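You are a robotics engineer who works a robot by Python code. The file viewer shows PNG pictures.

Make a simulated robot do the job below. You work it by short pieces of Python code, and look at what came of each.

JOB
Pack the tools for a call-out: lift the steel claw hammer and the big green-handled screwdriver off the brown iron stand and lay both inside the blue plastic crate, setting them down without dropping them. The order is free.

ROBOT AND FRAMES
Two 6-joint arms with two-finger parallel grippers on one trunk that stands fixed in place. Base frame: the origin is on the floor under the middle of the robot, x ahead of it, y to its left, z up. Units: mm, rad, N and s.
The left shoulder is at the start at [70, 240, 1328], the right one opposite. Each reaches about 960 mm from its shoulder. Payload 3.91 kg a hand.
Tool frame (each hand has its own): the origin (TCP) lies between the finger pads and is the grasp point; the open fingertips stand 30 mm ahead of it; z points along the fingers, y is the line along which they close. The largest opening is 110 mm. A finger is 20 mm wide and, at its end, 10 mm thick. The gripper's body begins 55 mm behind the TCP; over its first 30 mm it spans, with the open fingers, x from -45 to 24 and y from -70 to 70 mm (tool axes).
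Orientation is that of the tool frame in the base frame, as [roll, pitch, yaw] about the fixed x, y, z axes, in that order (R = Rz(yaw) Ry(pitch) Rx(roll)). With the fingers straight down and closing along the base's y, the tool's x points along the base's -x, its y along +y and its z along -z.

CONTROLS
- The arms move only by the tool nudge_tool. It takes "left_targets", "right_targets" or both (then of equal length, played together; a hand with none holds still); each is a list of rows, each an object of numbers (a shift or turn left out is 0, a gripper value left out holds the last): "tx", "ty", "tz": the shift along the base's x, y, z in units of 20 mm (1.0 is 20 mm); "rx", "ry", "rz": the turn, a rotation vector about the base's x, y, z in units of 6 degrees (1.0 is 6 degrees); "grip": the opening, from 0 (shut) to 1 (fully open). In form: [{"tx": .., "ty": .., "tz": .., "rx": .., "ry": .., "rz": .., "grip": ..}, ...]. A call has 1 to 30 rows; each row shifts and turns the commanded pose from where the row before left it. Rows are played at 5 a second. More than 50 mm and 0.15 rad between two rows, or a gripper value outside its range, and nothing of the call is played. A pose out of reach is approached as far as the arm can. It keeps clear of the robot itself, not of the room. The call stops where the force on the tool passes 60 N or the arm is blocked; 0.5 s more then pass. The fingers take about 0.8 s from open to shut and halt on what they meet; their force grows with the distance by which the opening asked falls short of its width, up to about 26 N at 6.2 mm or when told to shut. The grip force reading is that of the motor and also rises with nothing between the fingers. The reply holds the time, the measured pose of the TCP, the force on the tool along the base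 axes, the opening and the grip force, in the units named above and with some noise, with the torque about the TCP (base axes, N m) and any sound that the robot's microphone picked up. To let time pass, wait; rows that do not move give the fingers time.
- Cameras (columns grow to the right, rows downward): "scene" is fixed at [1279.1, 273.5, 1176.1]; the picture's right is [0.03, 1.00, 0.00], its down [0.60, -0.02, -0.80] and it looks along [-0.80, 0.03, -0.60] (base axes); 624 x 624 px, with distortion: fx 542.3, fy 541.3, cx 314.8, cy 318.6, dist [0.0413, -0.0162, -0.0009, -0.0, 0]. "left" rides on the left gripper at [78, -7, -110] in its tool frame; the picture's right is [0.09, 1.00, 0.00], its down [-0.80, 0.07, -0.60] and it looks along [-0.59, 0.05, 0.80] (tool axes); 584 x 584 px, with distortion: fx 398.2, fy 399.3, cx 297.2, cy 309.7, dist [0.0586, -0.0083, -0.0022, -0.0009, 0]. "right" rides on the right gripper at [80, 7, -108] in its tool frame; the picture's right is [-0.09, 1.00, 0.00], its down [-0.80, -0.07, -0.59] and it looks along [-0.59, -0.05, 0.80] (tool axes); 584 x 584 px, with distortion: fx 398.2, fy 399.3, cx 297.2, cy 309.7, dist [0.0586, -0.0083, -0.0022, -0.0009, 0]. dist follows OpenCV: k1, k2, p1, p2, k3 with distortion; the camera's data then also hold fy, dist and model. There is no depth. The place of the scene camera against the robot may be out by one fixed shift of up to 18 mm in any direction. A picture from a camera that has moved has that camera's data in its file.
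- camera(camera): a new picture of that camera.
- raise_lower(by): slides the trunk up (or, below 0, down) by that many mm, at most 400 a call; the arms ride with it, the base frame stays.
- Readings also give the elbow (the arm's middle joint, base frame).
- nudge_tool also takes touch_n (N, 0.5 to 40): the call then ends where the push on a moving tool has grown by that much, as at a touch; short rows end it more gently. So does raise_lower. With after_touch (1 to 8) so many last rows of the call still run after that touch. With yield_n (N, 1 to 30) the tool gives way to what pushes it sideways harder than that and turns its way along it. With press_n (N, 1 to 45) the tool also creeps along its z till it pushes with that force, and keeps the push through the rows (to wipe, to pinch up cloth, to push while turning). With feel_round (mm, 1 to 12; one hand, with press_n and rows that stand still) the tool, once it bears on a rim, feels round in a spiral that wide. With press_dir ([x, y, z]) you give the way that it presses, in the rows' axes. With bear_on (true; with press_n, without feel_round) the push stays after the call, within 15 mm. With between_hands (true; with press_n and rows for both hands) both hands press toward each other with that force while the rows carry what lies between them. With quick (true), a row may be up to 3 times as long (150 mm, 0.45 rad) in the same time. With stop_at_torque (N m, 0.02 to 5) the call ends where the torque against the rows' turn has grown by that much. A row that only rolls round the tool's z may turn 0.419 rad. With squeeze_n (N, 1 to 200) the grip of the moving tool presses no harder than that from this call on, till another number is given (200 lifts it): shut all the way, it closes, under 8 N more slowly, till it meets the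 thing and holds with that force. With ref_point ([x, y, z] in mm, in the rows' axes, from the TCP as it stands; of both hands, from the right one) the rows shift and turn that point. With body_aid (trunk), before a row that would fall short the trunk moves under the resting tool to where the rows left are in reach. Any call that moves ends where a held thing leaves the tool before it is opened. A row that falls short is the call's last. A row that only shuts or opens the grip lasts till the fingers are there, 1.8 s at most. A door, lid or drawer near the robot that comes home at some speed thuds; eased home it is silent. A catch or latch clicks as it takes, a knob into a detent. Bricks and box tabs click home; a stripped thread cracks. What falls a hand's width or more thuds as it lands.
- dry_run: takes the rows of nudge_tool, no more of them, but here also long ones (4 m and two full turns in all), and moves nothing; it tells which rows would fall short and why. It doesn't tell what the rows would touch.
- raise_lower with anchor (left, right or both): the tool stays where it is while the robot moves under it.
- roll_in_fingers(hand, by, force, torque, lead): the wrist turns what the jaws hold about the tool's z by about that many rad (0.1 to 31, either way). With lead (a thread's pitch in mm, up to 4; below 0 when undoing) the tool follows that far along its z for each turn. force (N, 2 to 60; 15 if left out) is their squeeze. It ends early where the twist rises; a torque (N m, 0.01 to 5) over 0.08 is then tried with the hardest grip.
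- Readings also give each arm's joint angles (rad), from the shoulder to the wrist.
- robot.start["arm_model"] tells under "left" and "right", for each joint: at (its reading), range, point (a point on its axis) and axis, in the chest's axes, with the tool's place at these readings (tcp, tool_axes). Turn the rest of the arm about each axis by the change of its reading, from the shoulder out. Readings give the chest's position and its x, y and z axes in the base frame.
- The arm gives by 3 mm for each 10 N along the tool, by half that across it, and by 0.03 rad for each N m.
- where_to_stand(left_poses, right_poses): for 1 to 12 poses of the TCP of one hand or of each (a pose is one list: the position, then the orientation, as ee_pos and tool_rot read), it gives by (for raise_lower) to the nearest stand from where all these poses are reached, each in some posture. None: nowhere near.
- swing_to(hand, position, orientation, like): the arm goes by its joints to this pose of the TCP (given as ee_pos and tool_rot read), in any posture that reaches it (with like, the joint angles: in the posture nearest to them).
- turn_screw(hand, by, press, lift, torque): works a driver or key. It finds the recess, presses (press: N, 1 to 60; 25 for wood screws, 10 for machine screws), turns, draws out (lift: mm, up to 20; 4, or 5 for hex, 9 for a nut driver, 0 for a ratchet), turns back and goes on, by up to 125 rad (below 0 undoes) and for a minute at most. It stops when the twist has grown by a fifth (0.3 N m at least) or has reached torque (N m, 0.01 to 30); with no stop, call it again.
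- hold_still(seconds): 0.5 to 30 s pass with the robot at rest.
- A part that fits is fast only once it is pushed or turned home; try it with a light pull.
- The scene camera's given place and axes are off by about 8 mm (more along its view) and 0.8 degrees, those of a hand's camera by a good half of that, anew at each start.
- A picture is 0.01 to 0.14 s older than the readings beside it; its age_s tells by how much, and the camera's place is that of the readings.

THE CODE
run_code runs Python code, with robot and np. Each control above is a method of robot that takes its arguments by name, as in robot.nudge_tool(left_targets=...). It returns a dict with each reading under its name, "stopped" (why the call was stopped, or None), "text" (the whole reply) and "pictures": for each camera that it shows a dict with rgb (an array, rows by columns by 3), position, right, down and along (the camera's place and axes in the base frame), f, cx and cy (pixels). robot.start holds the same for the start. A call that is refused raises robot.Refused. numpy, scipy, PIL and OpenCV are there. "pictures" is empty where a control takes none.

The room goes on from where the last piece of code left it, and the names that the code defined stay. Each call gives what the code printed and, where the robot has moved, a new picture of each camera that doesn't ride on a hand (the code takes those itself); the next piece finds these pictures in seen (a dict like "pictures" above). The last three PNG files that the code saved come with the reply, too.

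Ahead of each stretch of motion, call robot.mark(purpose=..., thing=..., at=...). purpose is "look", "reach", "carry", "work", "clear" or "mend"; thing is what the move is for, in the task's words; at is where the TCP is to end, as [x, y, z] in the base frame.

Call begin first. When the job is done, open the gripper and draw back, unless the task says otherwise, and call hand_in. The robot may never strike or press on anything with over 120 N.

Request:
begin()

```text
The code runs in /workdir/runs/start0.
time_s: 0.0
left_ee_pos: [408.3, 522.5, 880.6]
left_tool_rot: [-3.139, -0.002, -3.14]
left_wrist_force: [0.3, -0.3, -0.9]
left_wrist_torque: [0.0, 0.02, 0.01]
left_gripper_width: 110.1
left_grasp_force: 0.1
left_joint angles: [-0.168, 0.962, 0.0, 1.817, 0.941, -1.546, 0.201]
left_elbow: [51.3, 578.1, 1093.7]
right_ee_pos: [692.0, 28.6, 826.8]
right_tool_rot: [-3.141, -0.002, 3.141]
right_wrist_force: [0.0, 0.2, 0.9]
right_wrist_torque: [0.0, -0.01, -0.02]
right_gripper_width: 109.9
right_grasp_force: 0.1
right_joint angles: [0.778, -0.386, 0.0, 0.658, -0.271, -1.477, 0.302]
right_elbow: [351.5, -85.1, 1073.0]
trunk travel left (down, up): [-823.0, 117.0]
chest position: [3.6, 3.1, 1327.8]
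chest axes: [[1.0, 0.0004, -0.0027], [-0.0004, 1.0, -0.0022], [0.0027, 0.0022, 1.0]]
at 0 s; pictures: scene
```

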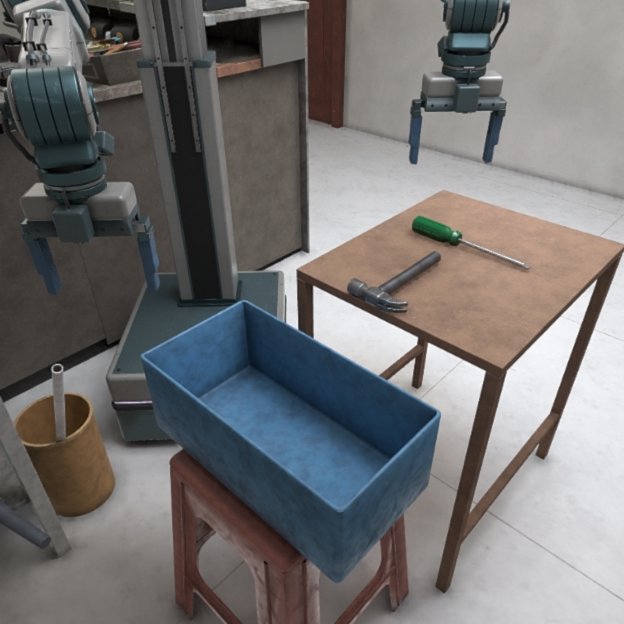

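```python
from PIL import Image
import cv2, json
print(robot.start.keys())
print(robot.start['arm_model'])
P={}
for c in ['scene','left','right']:
    r=robot.camera(camera=c)
    P[c]=r['pictures'][c]
    print({k:v for k,v in P[c].items() if k!='rgb'})
    Image.fromarray(P[c]['rgb']).resize((1168,1168) if c!='scene' else (1248,1248),Image.LANCZOS).save(c+'0.png')
print(r['text'])
```

```text
dict_keys(['stopped', 'text', 'time_s', 'left_ee_pos', 'left_tool_rot', 'left_wrist_force', 'left_wrist_torque', 'left_gripper_width', 'left_grasp_force', 'left_joint angles', 'left_elbow', 'right_ee_pos', 'right_tool_rot', 'right_wrist_force', 'right_wrist_torque', 'right_gripper_width', 'right_grasp_force', 'right_joint angles', 'right_elbow', 'trunk travel left (down, up)', 'chest position', 'chest axes', 'pictures', 'arm_model'])
{'left': {'at': [-0.16685, 0.96133, 0.0, 1.81689, 0.94073, -1.54601, 0.20159], 'range': [[-1.15192, 2.96706], [-0.40143, 2.56563], [0.0, 0.0], [0.03491, 2.51327], [-2.86234, 2.86234], [-2.00713, 2.00713], [-3.00197, 3.00197]], 'point': [[66.4, 162.9, 1.2], [66.4, 237.1, 1.4], [54.9, 338.1, -67.9], [47.8, 573.8, -232.7], [163.7, 566.7, -246.9], [403.5, 517.9, -252.1], [403.7, 518.0, -307.1]], 'axis': [[0.0, -1.0, -0.0022], [0.9866, 0.0004, -0.1634], [0.0, 0.0, 0.0], [-0.1339, -0.5707, -0.8102], [-0.9796, 0.1997, 0.0213], [-0.1998, -0.9798, -0.004], [-0.0042, -0.0032, 1.0]], 'slides': [False, False, False, False, False, False, False], 'tcp': [404.3, 518.5, -442.1], 'tool_axes': [[-1.0, -0.0003, -0.0042], [-0.0003, 1.0, 0.0032], [0.0042, 0.0032, -1.0]]}, 'right': {'at': [0.77894, -0.38485, 0.0, 0.65834, -0.27105, -1.4769, 0.30247], 'range': [[-1.15192, 2.96706], [-0.40143, 2.56563], [0.0, 0.0], [0.03491, 2.51327], [-2.86234, 2.86234], [-2.00713, 2.00713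], [-3.00197, 3.00197]], 'point': [[66.4, -168.7, 0.5], [66.4, -242.9, 0.3], [146.7, -196.5, -80.5], [348.3, -88.4, -254.9], [454.6, -49.5, -284.3], [687.3, 23.3, -306.1], [687.6, 23.4, -361.1]], 'axis': [[0.0, -1.0, -0.0022], [-0.7097, 0.0015, -0.7045], [0.0, 0.0, 0.0], [0.2645, -0.9263, -0.2685], [0.9507, 0.2972, -0.0887], [0.2982, -0.9545, -0.0019], [0.0042, 0.0033, -1.0]], 'slides': [False, False, False, False, False, False, False], 'tcp': [688.1, 23.9, -496.1], 'tool_axes': [[-1.0, -0.0004, -0.0042], [-0.0004, 1.0, 0.0033], [0.0042, 0.0033, -1.0]]}}
{'position': array([1279.1,  273.5, 1176.1]), 'right': array([0.0313, 0.9995, 0.    ]), 'down': array([ 0.598 , -0.0187, -0.8012]), 'along': array([-0.8008,  0.0251, -0.5983]), 'f': 542.3, 'cx': 314.8, 'cy': 318.6, 'fy': 541.3, 'dist': array([ 0.0413, -0.0162, -0.0009, -0.    ,  0.    ]), 'model': 'radial', 'age_s': 0.031}
{'position': array([330.7, 515. , 991.2]), 'right': array([-0.0906,  0.9959, -0.0011]), 'down': array([0.8023, 0.0737, 0.5924]), 'along': array([ 0.59  ,  0.0527, -0.8057]), 'f': 398.2, 'cx': 297.2, 'cy': 309.7, 'fy': 399.3, 'dist': array([ 0.0586, -0.0083, -0.0022, -0.0009,  0.    ]), 'model': 'radial', 'age_s': 0.038}
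{'position': array([612.2,  34.6, 935.3]), 'right': array([ 0.0868,  0.9962, -0.0016]), 'down': array([ 0.8017, -0.069 ,  0.5936]), 'along': array([ 0.5913, -0.0529, -0.8047]), 'f': 398.2, 'cx': 297.2, 'cy': 309.7, 'fy': 399.3, 'dist': array([ 0.0586, -0.0083, -0.0022, -0.0009,  0.    ]), 'model': 'radial', 'age_s': 0.029}
taken
at 0 s; pictures: scene0.png, left0.png, right0.png
```

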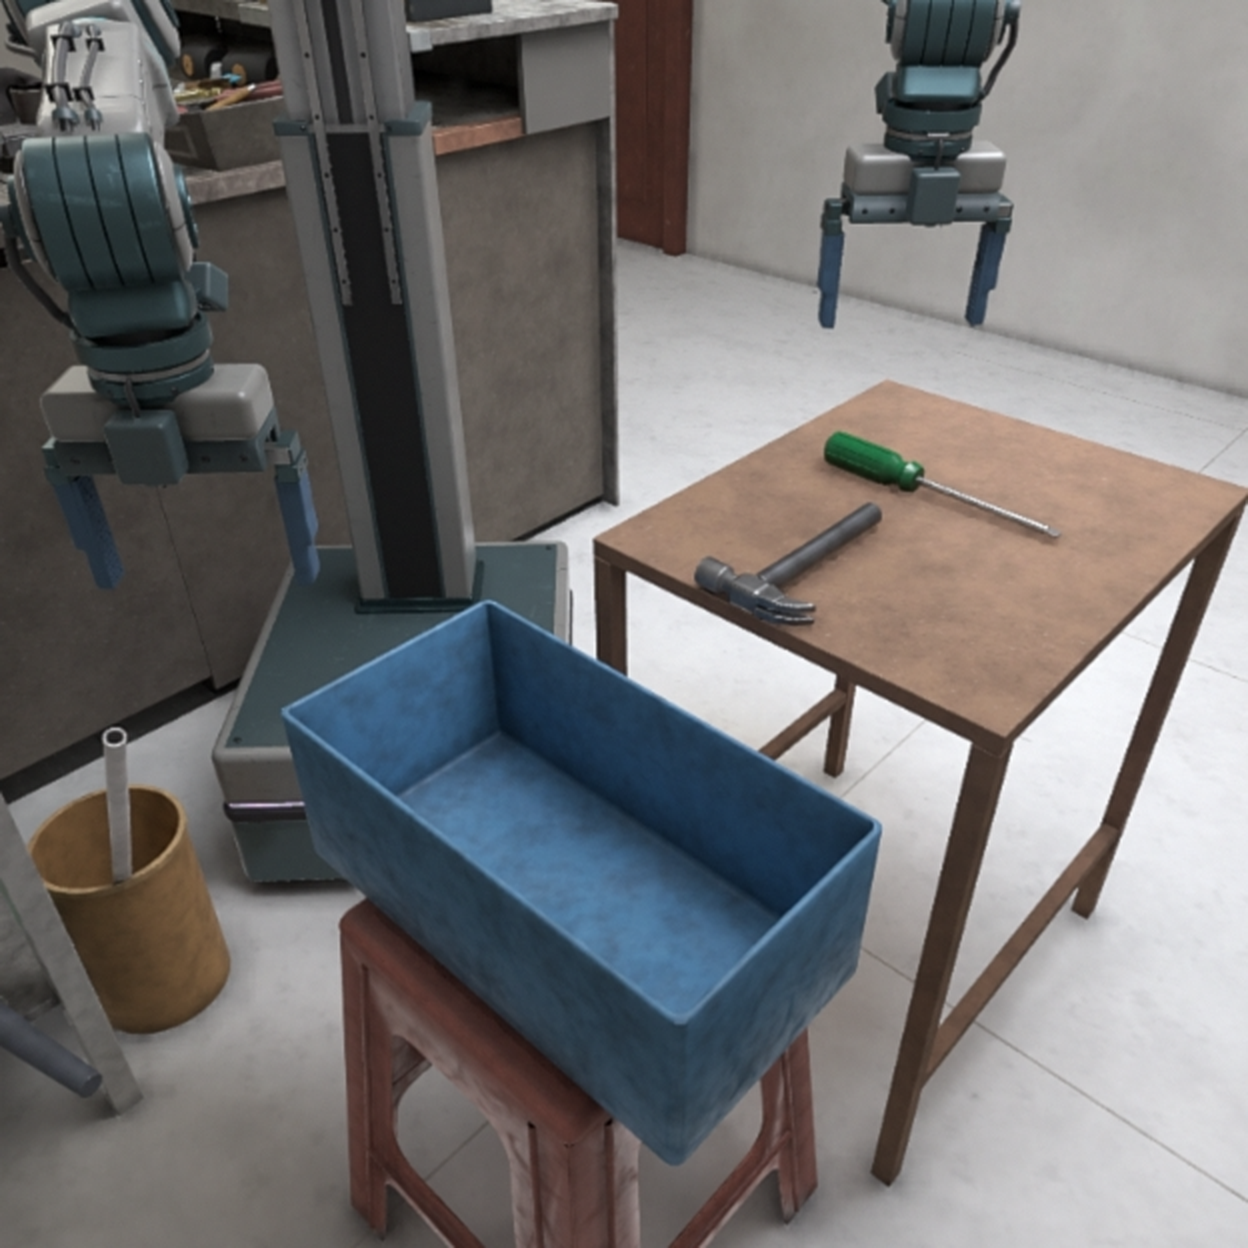

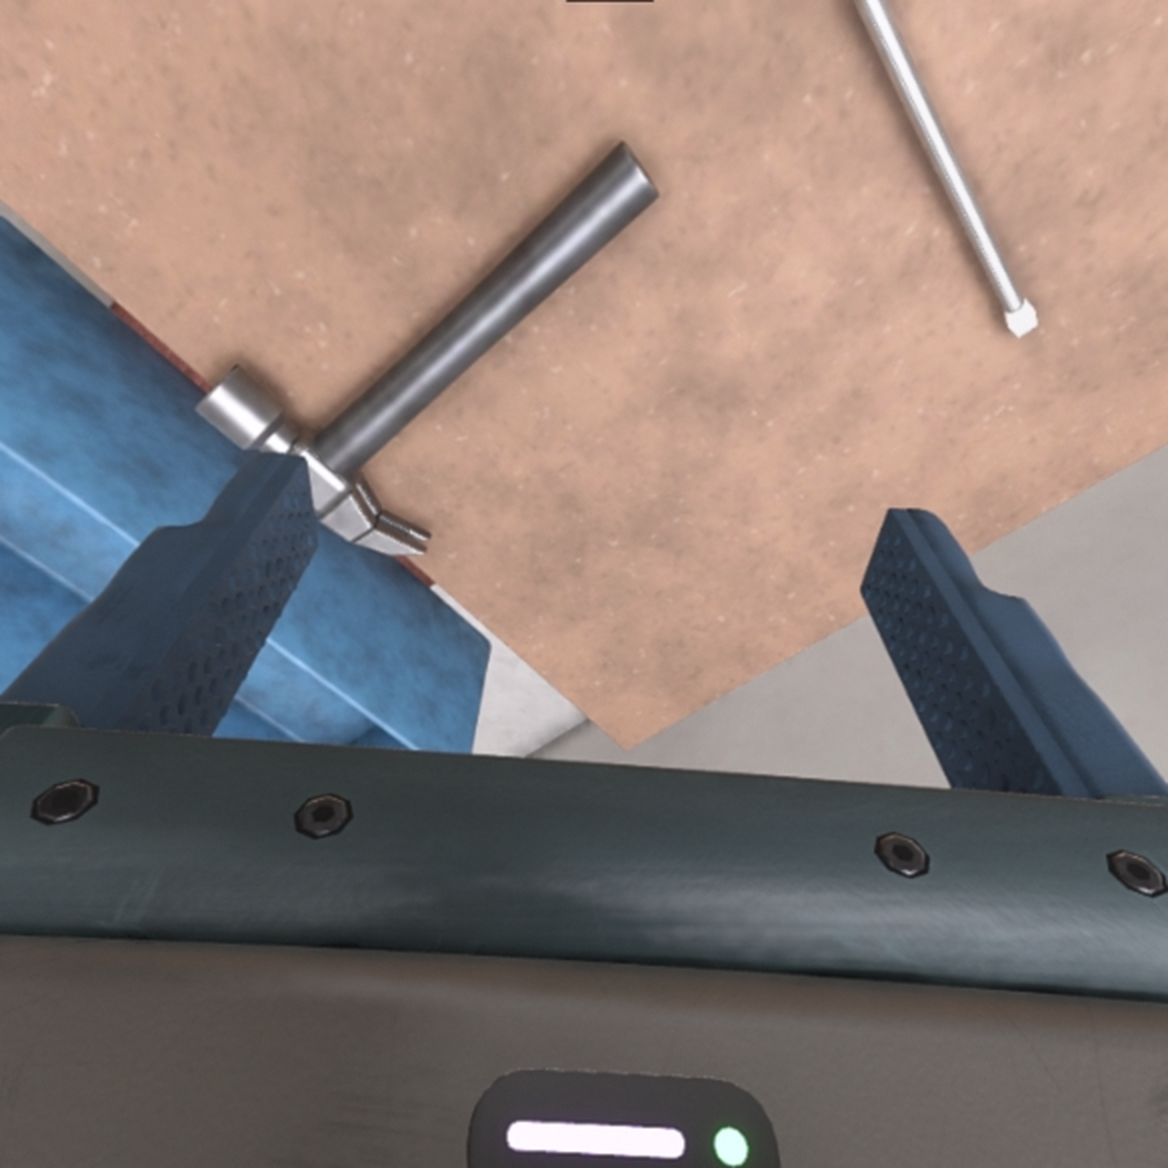

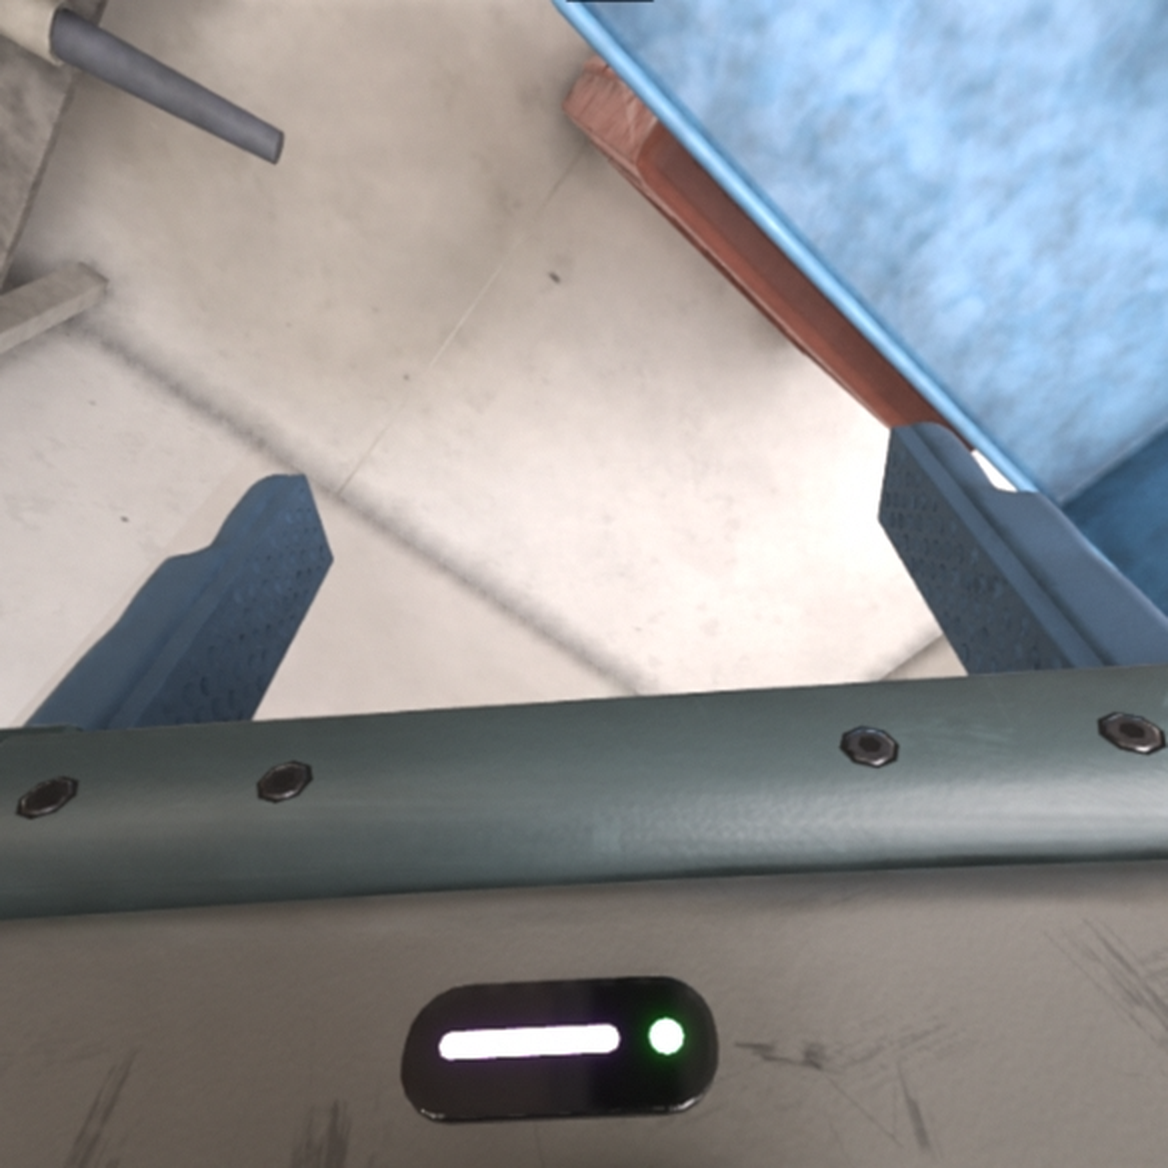

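```python
from scipy.spatial.transform import Rotation as Rot
def ray(p,u,v):
    K=np.array([[p['f'],0,p['cx']],[0,p['fy'],p['cy']],[0,0,1]])
    n=cv2.undistortPoints(np.array([[[u,v]]],float),K,np.array(p['dist'],float))[0,0]
    d=p['right']*n[0]+p['down']*n[1]+p['along']
    return np.array(p['position'],float),d/np.linalg.norm(d)
def proj(p,X):
    X=np.atleast_2d(X).astype(float)-p['position']
    c=np.stack([X@p['right'],X@p['down'],X@p['along']],1)
    K=np.array([[p['f'],0,p['cx']],[0,p['fy'],p['cy']],[0,0,1]])
    return cv2.projectPoints(c,np.zeros(3),np.zeros(3),K,np.array(p['dist'],float))[0][:,0]
def tri(*rs):
    A=np.zeros((3,3));b=np.zeros(3)
    for o,d in rs:
        M=np.eye(3)-np.outer(d,d);A+=M;b+=M@o
    X=np.linalg.solve(A,b)
    return X.round(1),[round(float(np.linalg.norm(np.cross(X-o,d))),1) for o,d in rs]
def onz(r,z):
    o,d=r;return (o+d*(z-o[2])/d[2]).round(1)
def r2(p,u,v): return ray(p,(u+.5)/2-.5,(v+.5)/2-.5)
S,L,R_=P['scene'],P['left'],P['right']
print('corner',tri(r2(S,1003,738),r2(L,629,750)))
print('sd tip',tri(r2(S,1057,535),r2(L,1027,333)))
print('ham end',tri(r2(S,875,513),r2(L,641,168)))
print('ham face',tri(r2(S,702,570),r2(L,215,388)))
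print('claw',tri(r2(S,815,608),r2(L,428,548)))
print('crate corner', )
print('L tips',proj(S,[[408.3,522.5-60,850.6],[408.3,522.5+60,850.6]])*2+.5)
print('R tips',proj(S,[[692,28.6-60,796.8],[692,28.6+60,796.8]])*2+.5)
def crop(p,box,s,name):
    im=Image.fromarray(p['rgb']).crop(box); im.resize((im.width*s,im.height*s),Image.BICUBIC).save(name)
crop(S,(330,195,550,330),6,'a.png')
crop(S,(130,285,450,600),4,'b.png')
```

```text
corner (array([688.9, 567.8, 636.3]), [0.9, 0.9])
sd tip (array([419.1, 701.4, 645. ]), [2.9, 2.9])
ham end (array([373.8, 537.1, 644.7]), [1.2, 1.2])
ham face (array([473.3, 362.3, 647.9]), [0.4, 0.4])
claw (array([542.3, 451.2, 653. ]), [0.0, 0.0])
crate corner
L tips [[826.61263969 317.86721509]
 [972.09427727 315.38672057]]
R tips [[117.43619955 571.77792899]
 [310.66739637 568.98475024]]
at 0 s; pictures: a.png, b.png
```

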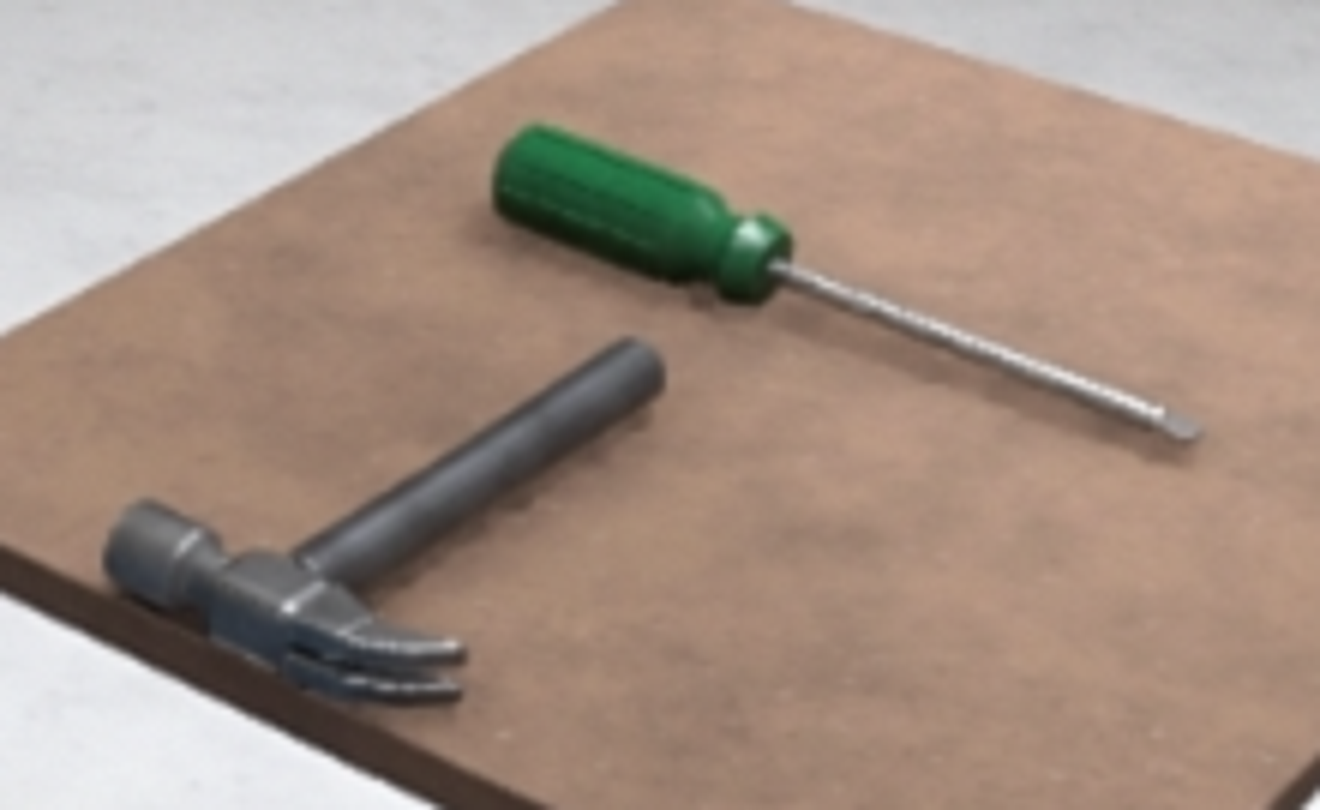

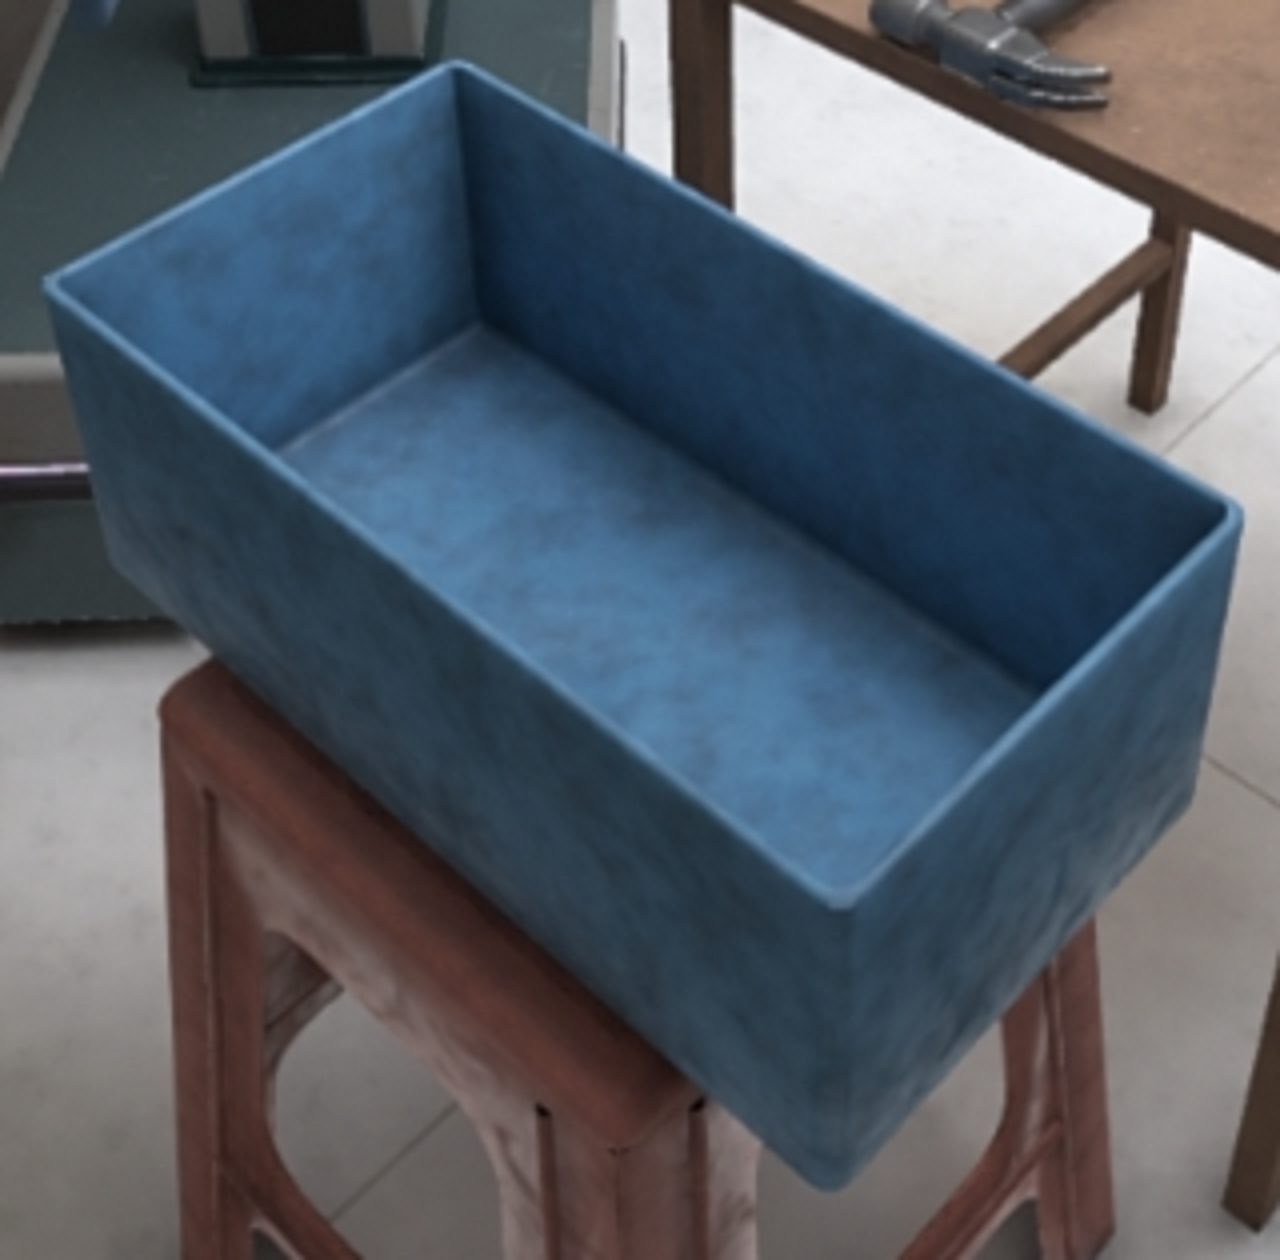

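```python
crop(S,(395,60,520,175),9,'a.png')
crop(S,(10,170,170,305),7,'b.png')
crop(L,(0,90,330,390),4,'c.png')
```

```text
at 0 s; pictures: a.png, b.png, c.png
```

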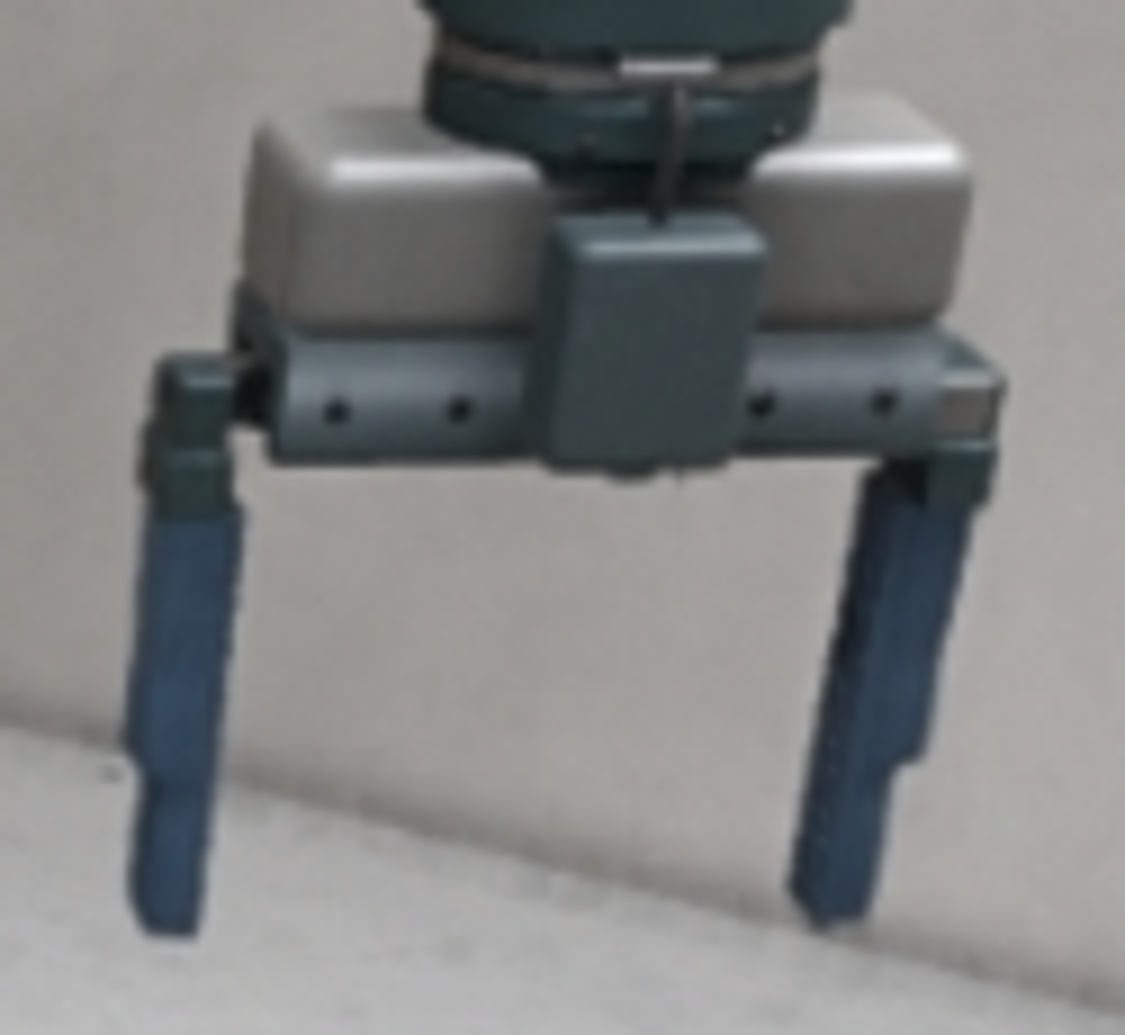

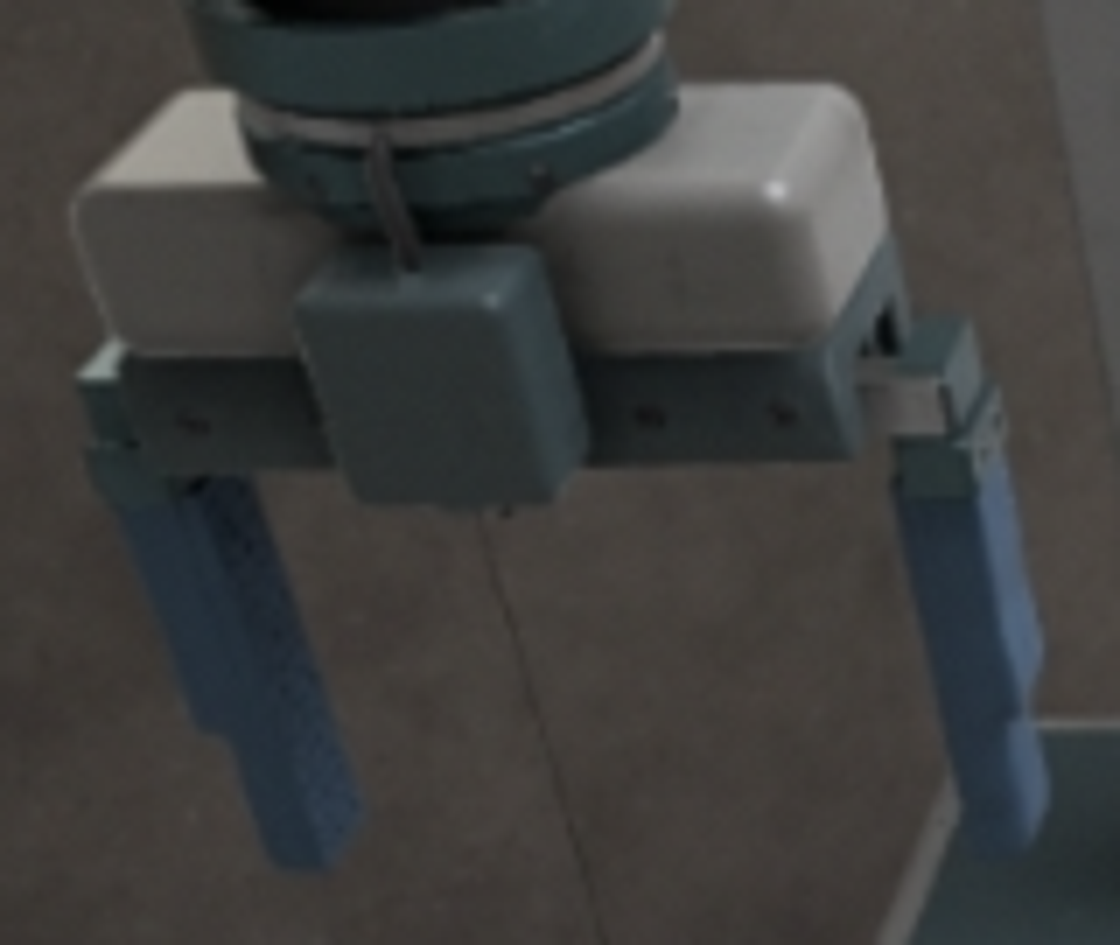

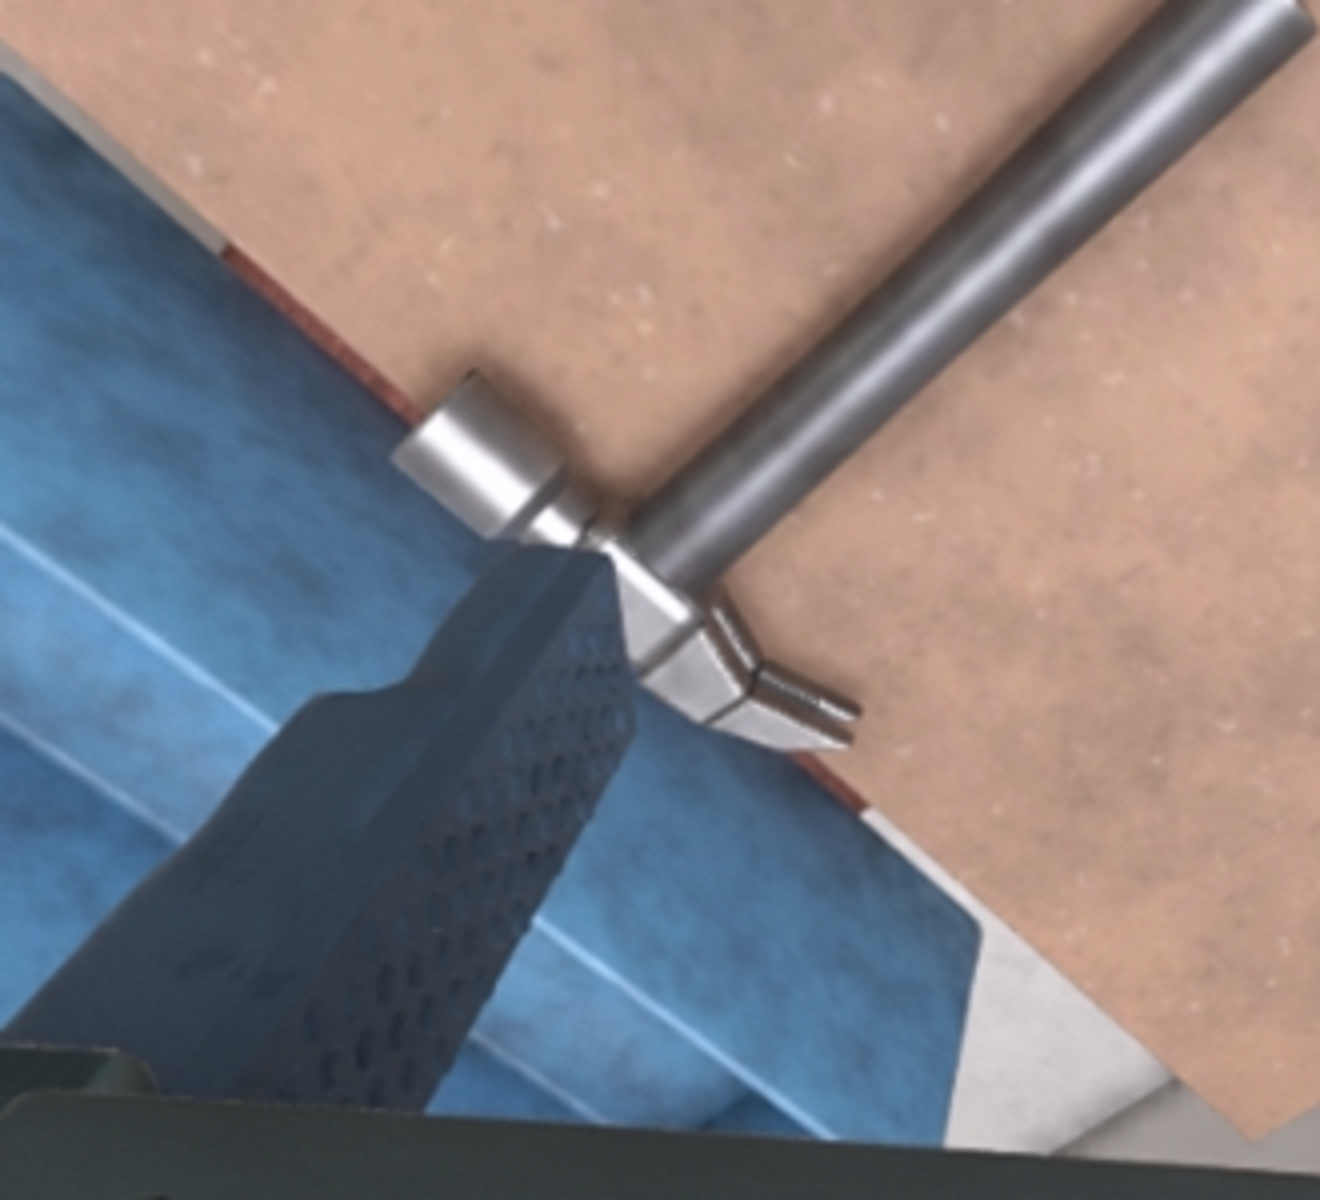

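```python
from scipy.optimize import least_squares
def px(u,v,s,o=(0,0)): return np.array([(u+.5)/s-.5+o[0],(v+.5)/s-.5+o[1]])
def adj(p,d):
    q=dict(p);Rm=Rot.from_rotvec(np.radians(d[3:])).as_matrix()
    q['position']=p['position']+d[:3]
    for k in('right','down','along'):q[k]=Rm@p[k]
    return q
st=robot.start
def toolpt(h,p,rd=st): return np.array(rd[h+'_ee_pos'])+Rot.from_euler('xyz',rd[h+'_tool_rot']).apply(p)
def crate(c,inner=0):
    cx,cy,yaw,Ln,W,z0,z1=c;a=np.array([np.cos(yaw),np.sin(yaw),0]);b=np.array([-a[1],a[0],0]);o=np.array([cx,cy,0])
    Ln-=2*inner;W-=2*inner
    d={}
    for n,(i,j) in dict(A=(-1,-1),B=(-1,1),C=(1,1),D=(1,-1)).items():
        d[n]=o+a*i*Ln/2+b*j*W/2+[0,0,z1]; d[n.lower()]=o+a*i*Ln/2+b*j*W/2+[0,0,z0+inner]
    return d
def lres(p,uv,X,Y):
    o,d=ray(p,*uv);n=np.cross(X-o,Y-o);n/=np.linalg.norm(n);return d@n*p['f']
pairs=[((1003,738),(629,750)),((1057,537),(1028,334)),((875,513),(641,168)),((703,570),(216,388)),((815,607),(426,552)),((814,620),(430,537))]
def res(x):
    s,l,r=adj(S,x[:6]),adj(L,x[6:12]),adj(R_,x[12:18]);c=x[18:25];fw=x[25]
    e=[x[:3]/11,x[3:6]/.55,x[6:9]/3,x[9:12]/.35,x[12:15]/3,x[15:18]/.35,[(fw-8)/1.5]]
    for h,y,uv in[('left',-55,px(197,937,9,(395,60))),('left',55,px(818,927,9,(395,60))),('right',-55,px(330,870,7,(10,170))),('right',55,px(972,855,7,(10,170)))]:
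        e.append((proj(s,toolpt(h,[-fw,y,30]))[0]-uv)/.7)
    for cam,h,pts in[(l,'left',[(305,457),(318,543),(890,509),(861,590)]),(r,'right',[(305,475),(334,558),(890,428),(879,517)])]:
        for (a,b),uv in zip([(fw,-55),(-fw,-55),(fw,55),(-fw,55)],pts):
            e.append((proj(cam,toolpt(h,[a,b,30]))[0]-px(*uv,2))/2.5)
    O=crate(c);I=crate(c,4);M=crate(c,2)
    for n,uv in dict(A=(40,283),B=(456,57),C=(1248,510),D=(838,912),a=(110,565),d=(830,1198),c=(1194,808)).items():
        e.append((proj(s,O[n])[0]-px(*uv,4,(130,285)))/1.2)
    e.append((proj(s,I['b'])[0]-px(480,325,4,(130,285)))/1.2)
    e.append((proj(l,O['c'])[0]-px(984,925,4,(0,90)))/1.5)
    e.append([lres(l,px(*uv,4,(0,90)),O['b'],O['c']) for uv in[(0,68),(220,258),(865,820)]])
    e.append([lres(l,px(*uv,4,(0,90)),M['B'],M['C']) for uv in[(0,530),(275,730),(535,917),(835,1140)]])
    e.append([lres(l,px(*uv,4,(0,90)),I['a'],I['d'])/2 for uv in[(0,715),(610,1123)]])
    e.append([lres(r,px(*uv,2),M['A'],M['D']) for uv in[(568,0),(770,218),(1022,483)]])
    e.append([lres(r,px(*uv,2),I['c'],I['d'])/2 for uv in[(1065,502),(1166,432)]])
    for i,(a,b) in enumerate(pairs):
        X=x[26+3*i:29+3*i];e.append(proj(s,X)[0]-px(*a,2));e.append(proj(l,X)[0]-px(*b,2))
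    return np.concatenate([np.ravel(k) for k in e])
x0=np.r_[np.zeros(18),650,230,.85,400,200,450,600,8,np.concatenate([tri(r2(S,*a),r2(L,*b))[0] for a,b in pairs])]
sol=least_squares(res,x0);x=sol.x
np.set_printoptions(suppress=True,precision=2,linewidth=150)
sd=np.sqrt(np.diag(np.linalg.inv(sol.jac.T@sol.jac)))
print(x[:18].reshape(3,6));print(x[18:26],sd[18:26],np.degrees(x[20]));print(x[26:].reshape(-1,3),sd[26:29]);print(sol.fun.round(1))
S2,L2=adj(S,x[:6]),adj(L,x[6:12]);CR=x[18:25].copy();xs=x.copy()
print(crate(CR))
zt=x[28]
for n,uv in dict(c1=(594,541),c2=(888,379),c3=(1003,738),c4=(1252,489)).items(): print(n,onz(r2(S2,*uv),zt))
for n,uv in dict(butt=(512,168),hfront=(778,268),tip=(1195,436),neck=(722,248)).items(): print(n,onz(ray(S2,*px(*uv,6,(330,195))),zt+17))
print('foot',onz(r2(S2,890,1185),0))
for n,uv in dict(e1=(623,141),e2=(659,194),h1=(314,438),h2=(350,476),f1=(196,409),f2=(237,365),claw=(428,548),sh=(870,0),sh2=(1013,303)).items(): print(n,onz(r2(L2,*uv),zt+13))
```

```text
[[-3.97 -0.57 -6.62 -0.06  0.62 -0.12]
 [-0.6   0.54 -3.45 -0.45 -0.13  0.14]
 [ 6.51  0.12  1.92 -0.06  0.23  0.22]]
[679.63 242.09   0.79 414.69 215.83 460.72 618.05   9.31] [1.43 1.11 0.   2.4  1.28 2.31 1.49 0.36] 45.17290432975922
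[[683.32 565.98 639.03]
 [417.43 698.15 649.07]
 [372.38 533.81 652.16]
 [470.53 363.94 653.7 ]
 [539.33 450.33 659.44]
 [538.96 450.18 646.13]] [1.83 1.52 1.76]
[-0.4 -0.1 -0.6 -0.1  1.1 -0.2 -0.2  0.2 -1.2 -1.3 -0.4  0.4  2.2  0.   0.6 -0.2  0.7  0.6  0.9  1.   0.  -1.2 -0.   0.9 -0.6 -0.8  0.3  0.5 -0.1
  0.3  0.1 -0.2 -0.3 -0.1 -0.5  0.3  0.1 -0.   0.1  0.   0.6 -0.5  0.6 -0.   0.4  0.3  0.5 -0.3  0.8  0.3  0.7 -0.3 -0.7 -0.4  0.9 -0.3 -1.8  0.2
 -0.4  0.9  0.   0.2  0.2  0.7 -0.7 -0.4 -0.7 -0.1 -0.1 -0.1  0.2 -0.   0.7 -0.3 -1.   0.5 -0.1 -0.4 -0.2  1.1 -0.4 -0.5 -0.3 -1.6 -0.1  0.6  0.2
  0.3  0.1 -0.2 -0.   0.2  0.  -0.1 -0.  -0.2 -0.   0.1  0. ]
{'A': array([610.  ,  18.96, 618.05]), 'a': array([610.  ,  18.96, 460.72]), 'B': array([456.92, 171.11, 618.05]), 'b': array([456.92, 171.11, 460.72]), 'C': array([749.27, 465.23, 618.05]), 'c': array([749.27, 465.23, 460.72]), 'D': array([902.34, 313.07, 618.05]), 'd': array([902.34, 313.07, 460.72])}
c1 [392.7 267.6 639. ]
c2 [ 23.3 629.6 639. ]
c3 [683.5 565.2 639. ]
c4 [318.2 928.9 639. ]
butt [235.7 518.4 656. ]
hfront [313.5 593.  656. ]
tip [426.9 692.2 656. ]
neck [298.6 577.8 656. ]
foot [682.1 570.2   0. ]
e1 [364.8 525.9 652. ]
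e2 [379.8 541.1 652. ]
h1 [489.6 401.6 652. ]
h2 [506.6 415.7 652. ]
f1 [481.6 353.  652. ]
f2 [460.2 373.9 652. ]
claw [541.6 450.  652. ]
sh [320.2 601.4 652. ]
sh2 [405.8 686.1 652. ]
at 0 s; pictures: none, as the robot has not moved
```

```python
AM=st['arm_model'];CH=np.array(st['chest position']);CA=np.array(st['chest axes']).T
def fk(h,q,dz=0):
    m=AM[h];T=np.eye(4);pts=[]
    for i in range(7):
        p=np.array(m['point'][i]);a=np.array(m['axis'][i]);pts.append(T[:3,:3]@p+T[:3,3])
        if np.linalg.norm(a)<.5: continue
        Rm=Rot.from_rotvec(a/np.linalg.norm(a)*(q[i]-m['at'][i])).as_matrix();E=np.eye(4);E[:3,:3]=Rm;E[:3,3]=p-Rm@p;T=T@E
    w=lambda p:CA@p+CH+[0,0,dz]
    return w(T[:3,:3]@m['tcp']+T[:3,3]),CA@T[:3,:3]@np.array(m['tool_axes']).T,[w(p) for p in pts]
def Rdown(yaw): return Rot.from_euler('xyz',[np.pi,0,np.radians(yaw)])
def ik(h,p,Rr,dz,q0=None):
    m=AM[h];idx=[0,1,3,4,5,6];q0=np.array(m['at'] if q0 is None else q0);rg=np.array(m['range'])[idx]
    def f(v):
        q=np.zeros(7);q[idx]=v;a,b,_=fk(h,q,dz);return np.r_[a-p,300*(Rot.from_matrix(b)*Rr.inv()).as_rotvec()]
    s=least_squares(f,np.clip(q0[idx],rg[:,0]+1e-3,rg[:,1]-1e-3),bounds=(rg[:,0],rg[:,1]));q=np.zeros(7);q[idx]=s.x
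    return q,round(float(np.linalg.norm(s.fun)),1),fk(h,q,dz)[2][3].round()
ua=np.array([np.cos(CR[2]),np.sin(CR[2]),0]);va=np.array([-ua[1],ua[0],0])
def cuv(u,v,z): return np.array([CR[0],CR[1],z])+ua*u+va*v
poses=dict(ham=([475,432,672],135),sd=([278,559,673],225),hp=(cuv(105,-18,497),225),hp2=(cuv(105,18,497),225),hpA=(cuv(105,18,700),225),hpn=(cuv(-105,0,497),45),sp=(cuv(-75,22,497),225),sp2=(cuv(-75,-22,497),225))
for dz in(-100,-150,-200,-250,-300,-350,-400):
    print(dz)
    for n,(p,y) in poses.items(): print('  ',n,*ik('left',np.array(p,float),Rdown(y),dz))
print(robot.where_to_stand(left_poses=[list(map(float,p))+[np.pi,0,float(np.radians(y))] for n,(p,y) in poses.items() if n in('ham','sd','hp2','sp')])['text'])
print('grey handle',tri(r2(S2,92,1083),r2(R_,280,148)))
for uv in[(343,915),(570,1145)]: print('stool',(onz(r2(S2,*uv),460)-cuv(0,0,460))@np.array([ua,va]).T)
```

```text
-100
   ham [ 0.07  0.45  0.    1.55  0.45 -1.62 -0.79] 0.0 [115. 420. 862.]
   sd [-0.6   1.05  0.    1.74  0.96 -1.06  0.96] 0.0 [ -29.  595. 1048.]
   hp [ 0.84  0.07  0.    0.1   0.06 -0.81  0.7 ] 102.8 [388. 269. 971.]
   hp2 [ 0.83  0.1   0.    0.1   0.08 -0.82  0.66] 86.8 [383. 282. 967.]
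   hpA [ 0.87  0.12  0.    0.49  0.08 -1.37  0.68] 0.0 [395. 290. 982.]
   hpn [ 0.61 -0.1   0.    0.35 -0.1  -0.97 -2.25] 0.0 [321. 201. 906.]
   sp [ 0.63 -0.05  0.    0.32 -0.05 -0.96  0.84] 0.0 [329. 221. 910.]
   sp2 [ 0.76 -0.08  0.    0.1  -0.08 -0.84  0.9 ] 18.0 [366. 206. 946.]
-150
   ham [ 0.07  0.51  0.    1.67  0.51 -1.73 -0.74] 0.0 [117. 439. 822.]
   sd [-0.79  1.35  0.    1.86  1.09 -0.88  1.15] 0.0 [  19.  640. 1100.]
   hp [ 0.89  0.07  0.    0.1   0.05 -0.89  0.7 ] 75.1 [401. 270. 938.]
   hp2 [ 0.88  0.11  0.    0.1   0.08 -0.9   0.66] 58.7 [396. 284. 933.]
   hpA [ 0.83  0.13  0.    0.71  0.09 -1.55  0.69] 0.0 [383. 293. 919.]
   hpn [ 0.47 -0.11  0.    0.76 -0.1  -1.23 -2.27] 0.0 [274. 197. 825.]
   sp [ 0.49 -0.05  0.    0.74 -0.05 -1.23  0.83] 0.0 [279. 219. 826.]
   sp2 [ 0.64 -0.09  0.    0.48 -0.08 -1.12  0.87] 0.0 [328. 203. 862.]
-200
   ham [ 0.1   0.56  0.    1.77  0.58 -1.83 -0.68] 0.0 [124. 458. 785.]
   sd [-0.89  1.57  0.    1.91  1.18 -0.79  1.3 ] 27.9 [  82.  650. 1113.]
   hp [ 0.95  0.08  0.    0.1   0.05 -0.98  0.7 ] 49.7 [413. 272. 906.]
   hp2 [ 0.93  0.11  0.    0.1   0.08 -0.99  0.66] 32.9 [409. 285. 902.]
   hpA [ 0.83  0.13  0.    0.85  0.09 -1.69  0.7 ] 0.0 [383. 295. 868.]
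   hpn [ 0.42 -0.12  0.    0.98 -0.11 -1.41 -2.29] 0.0 [254. 193. 765.]
   sp [ 0.43 -0.06  0.    0.98 -0.05 -1.41  0.82] 0.0 [259. 217. 765.]
   sp2 [ 0.54 -0.1   0.    0.79 -0.09 -1.34  0.86] 0.0 [298. 200. 789.]
-250
   ham [ 0.14  0.62  0.    1.85  0.66 -1.93 -0.62] 0.0 [135. 478. 750.]
   sd [-0.77  1.57  0.    1.95  1.23 -0.96  1.29] 59.7 [  84.  650. 1065.]
   hp [ 1.    0.08  0.    0.1   0.05 -1.07  0.7 ] 26.8 [426. 273. 876.]
   hp2 [ 0.99  0.11  0.    0.1   0.07 -1.08  0.66] 9.5 [422. 287. 872.]
   hpA [ 0.85  0.14  0.    0.96  0.1  -1.81  0.7 ] 0.0 [388. 298. 825.]
   hpn [ 0.4  -0.13  0.    1.16 -0.12 -1.56 -2.31] 0.0 [246. 188. 712.]
   sp [ 0.41 -0.06  0.    1.15 -0.06 -1.56  0.81] 0.0 [252. 215. 711.]
   sp2 [ 0.51 -0.11  0.    0.99 -0.09 -1.5   0.84] 0.0 [285. 196. 732.]
-300
   ham [ 0.18  0.68  0.    1.92  0.76 -2.01 -0.55] 3.1 [148. 499. 719.]
   sd [-0.62  1.57  0.    2.    1.29 -1.15  1.29] 86.2 [  86.  650. 1017.]
   hp [ 1.06  0.08  0.    0.1   0.04 -1.16  0.7 ] 6.3 [437. 274. 848.]
   hp2 [ 0.88  0.12  0.    0.47  0.08 -1.35  0.68] 0.0 [396. 290. 784.]
   hpA [ 0.89  0.15  0.    1.03  0.1  -1.92  0.71] 0.0 [397. 300. 787.]
   hpn [ 0.4  -0.14  0.    1.29 -0.13 -1.69 -2.32] 0.0 [246. 184. 662.]
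   sp [ 0.41 -0.07  0.    1.29 -0.06 -1.7   0.8 ] 0.0 [252. 212. 661.]
   sp2 [ 0.5  -0.12  0.    1.14 -0.1  -1.64  0.83] 0.0 [282. 193. 681.]
-350
   ham [ 0.21  0.79  0.    1.98  0.92 -2.01 -0.45] 17.2 [149. 533. 702.]
   sd [-0.46  1.57  0.    2.03  1.36 -1.35  1.29] 106.7 [ 88. 650. 970.]
   hp [ 0.95  0.09  0.    0.48  0.05 -1.43  0.71] 0.0 [414. 276. 757.]
   hp2 [ 0.83  0.13  0.    0.7   0.09 -1.54  0.69] 0.0 [384. 292. 719.]
   hpA [ 0.94  0.15  0.    1.07  0.1  -2.01  0.71] 1.5 [408. 301. 754.]
   hpn [ 0.42 -0.15  0.    1.41 -0.14 -1.82 -2.33] 0.0 [252. 179. 616.]
   sp [ 0.43 -0.07  0.    1.4  -0.07 -1.83  0.8 ] 0.0 [258. 210. 615.]
   sp2 [ 0.51 -0.12  0.    1.26 -0.11 -1.78  0.82] 0.0 [286. 189. 633.]
-400
   ham [ 0.25  0.91  0.    2.03  1.08 -2.01 -0.37] 28.4 [152. 563. 689.]
   sd [-0.28  1.57  0.    2.06  1.45 -1.54  1.29] 120.6 [ 89. 650. 923.]
   hp [ 0.92  0.09  0.    0.68  0.05 -1.6   0.71] 0.0 [407. 277. 697.]
   hp2 [ 0.83  0.13  0.    0.85  0.09 -1.68  0.7 ] 0.0 [382. 295. 668.]
   hpA [ 1.02  0.15  0.    1.01  0.09 -2.01  0.7 ] 25.2 [426. 301. 734.]
   hpn [ 0.45 -0.16  0.    1.5  -0.16 -1.95 -2.34] 0.0 [264. 175. 573.]
   sp [ 0.46 -0.08  0.    1.49 -0.08 -1.95  0.79] 0.0 [270. 208. 571.]
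   sp2 [ 0.54 -0.13  0.    1.36 -0.12 -1.9   0.81] 0.0 [295. 186. 590.]
by: None
grey handle (array([ 673.6, -211.9,  225.1]), [0.9, 0.9])
stool [-130.45 -131.88]
stool [ 144.51 -141.83]
at 0 s; pictures: scene
```

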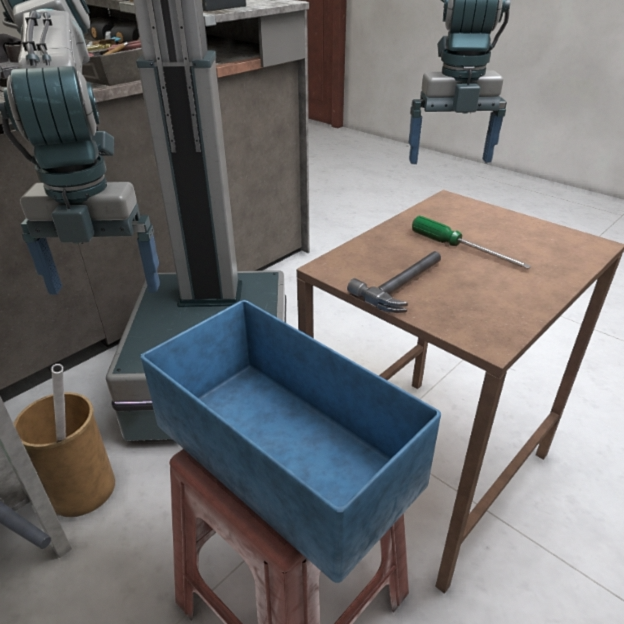

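```python
from scipy.interpolate import CubicSpline, PchipInterpolator
last=st
def pose(h): return np.array(last[h+'_ee_pos'],float),Rot.from_euler('xyz',last[h+'_tool_rot'])
def ease(n):
    t=np.linspace(0,1,n+1);return .5-.5*np.cos(np.pi*t)
def bez(cp,n=400):
    from math import comb
    cp=np.array(cp,float);k=len(cp)-1;t=np.linspace(0,1,n)[:,None]
    return sum(comb(k,i)*t**i*(1-t)**(k-i)*cp[i] for i in range(k+1))
def rows(h,cps,R1=None,n=8,grip=None,rwin=(0,1),grow=0,show=False):
    p0,R0=pose(h);c=bez([p0]+list(cps));s=np.r_[0,np.cumsum(np.linalg.norm(np.diff(c,axis=0),axis=1))];s/=s[-1]
    e=ease(n);pts=np.stack([np.interp(e,s,c[:,i]) for i in range(3)],1)
    rv=np.zeros(3) if R1 is None else (R1*R0.inv()).as_rotvec()
    f=np.clip((e-rwin[0])/(rwin[1]-rwin[0]),0,1);out=[]
    for i in range(n):
        d=(pts[i+1]-pts[i])/20;r=np.degrees(rv*(f[i+1]-f[i]))/6
        w=dict(zip(('tx','ty','tz','rx','ry','rz'),map(float,np.r_[d,r])))
        if grip is not None and i>=grow:w['grip']=grip
        out.append(w)
    if show: print(np.c_[pts,np.degrees(f*rv[2])].round())
    return out
def go(**k):
    global last
    last=robot.nudge_tool(**k);print(last['text']);return last
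lr=rows('left',[[300,553,860],[278,559,770]],Rdown(224.5),10,grip=.66,show=True)
rr=rows('right',[[640,-110,990]],None,10)
print(robot.dry_run(left_targets=lr,right_targets=rr)['text'])
print(ik('right',np.array([640,-110,990.]),Rdown(180),0))
for dz,p,y in[(0,[278,559,770],225),(0,cuv(-65,-10,740),208),(-170,cuv(-65,-10,497),208),(-170,[475,432,740],135),(-170,cuv(85,18,720),215),(-290,cuv(85,18,495),215)]: print(dz,np.round(p),*ik('left',np.array(p,float),Rdown(y),dz))
```

```text
[[408. 522. 881.   0.]
 [404. 524. 880.   1.]
 [392. 527. 877.   4.]
 [373. 533. 871.   9.]
 [350. 539. 861.  15.]
 [326. 546. 846.  22.]
 [306. 551. 827.  29.]
 [291. 555. 806.  35.]
 [283. 558. 787.  40.]
 [279. 559. 774.  43.]
 [278. 559. 770.  44.]]
right hand would fall short: row 2, 3, 4, 5, 6, 7, 8, 9, 10 (row 2: the arm would meet the robot's body; short by 10.0 mm and 0.0 rad; the last pose is in reach with the trunk moved by 50.0 mm; with body_aid the robot looks for a place from which the rows are in reach)
(array([ 0.61, -0.29,  0.  ,  1.44, -0.27, -2.01,  0.04]), 20.7, array([ 312., -124., 1018.]))
0 [278 559 770] [-0.59  1.03  0.    1.74  0.95 -1.07  0.95] 0.0 [ -31.  593. 1143.]
0 [641. 189. 740.] [ 0.5  -0.08  0.    0.98 -0.07 -1.49  0.53] 0.0 [284. 207. 980.]
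-170 [641. 189. 497.] [ 0.57 -0.07  0.    0.65 -0.07 -1.23  0.55] 0.0 [309. 210. 826.]
-170 [475 432 740] [ 0.13  0.6   0.    1.83  0.64 -1.91 -0.63] 0.0 [132. 473. 826.]
-170 [727. 315. 720.] [ 0.77  0.12  0.    0.93  0.08 -1.71  0.54] 0.0 [368. 288. 881.]
-290 [727. 315. 495.] [ 0.81  0.1   0.    0.58  0.07 -1.39  0.52] 0.0 [378. 283. 771.]
at 0 s; pictures: scene
```

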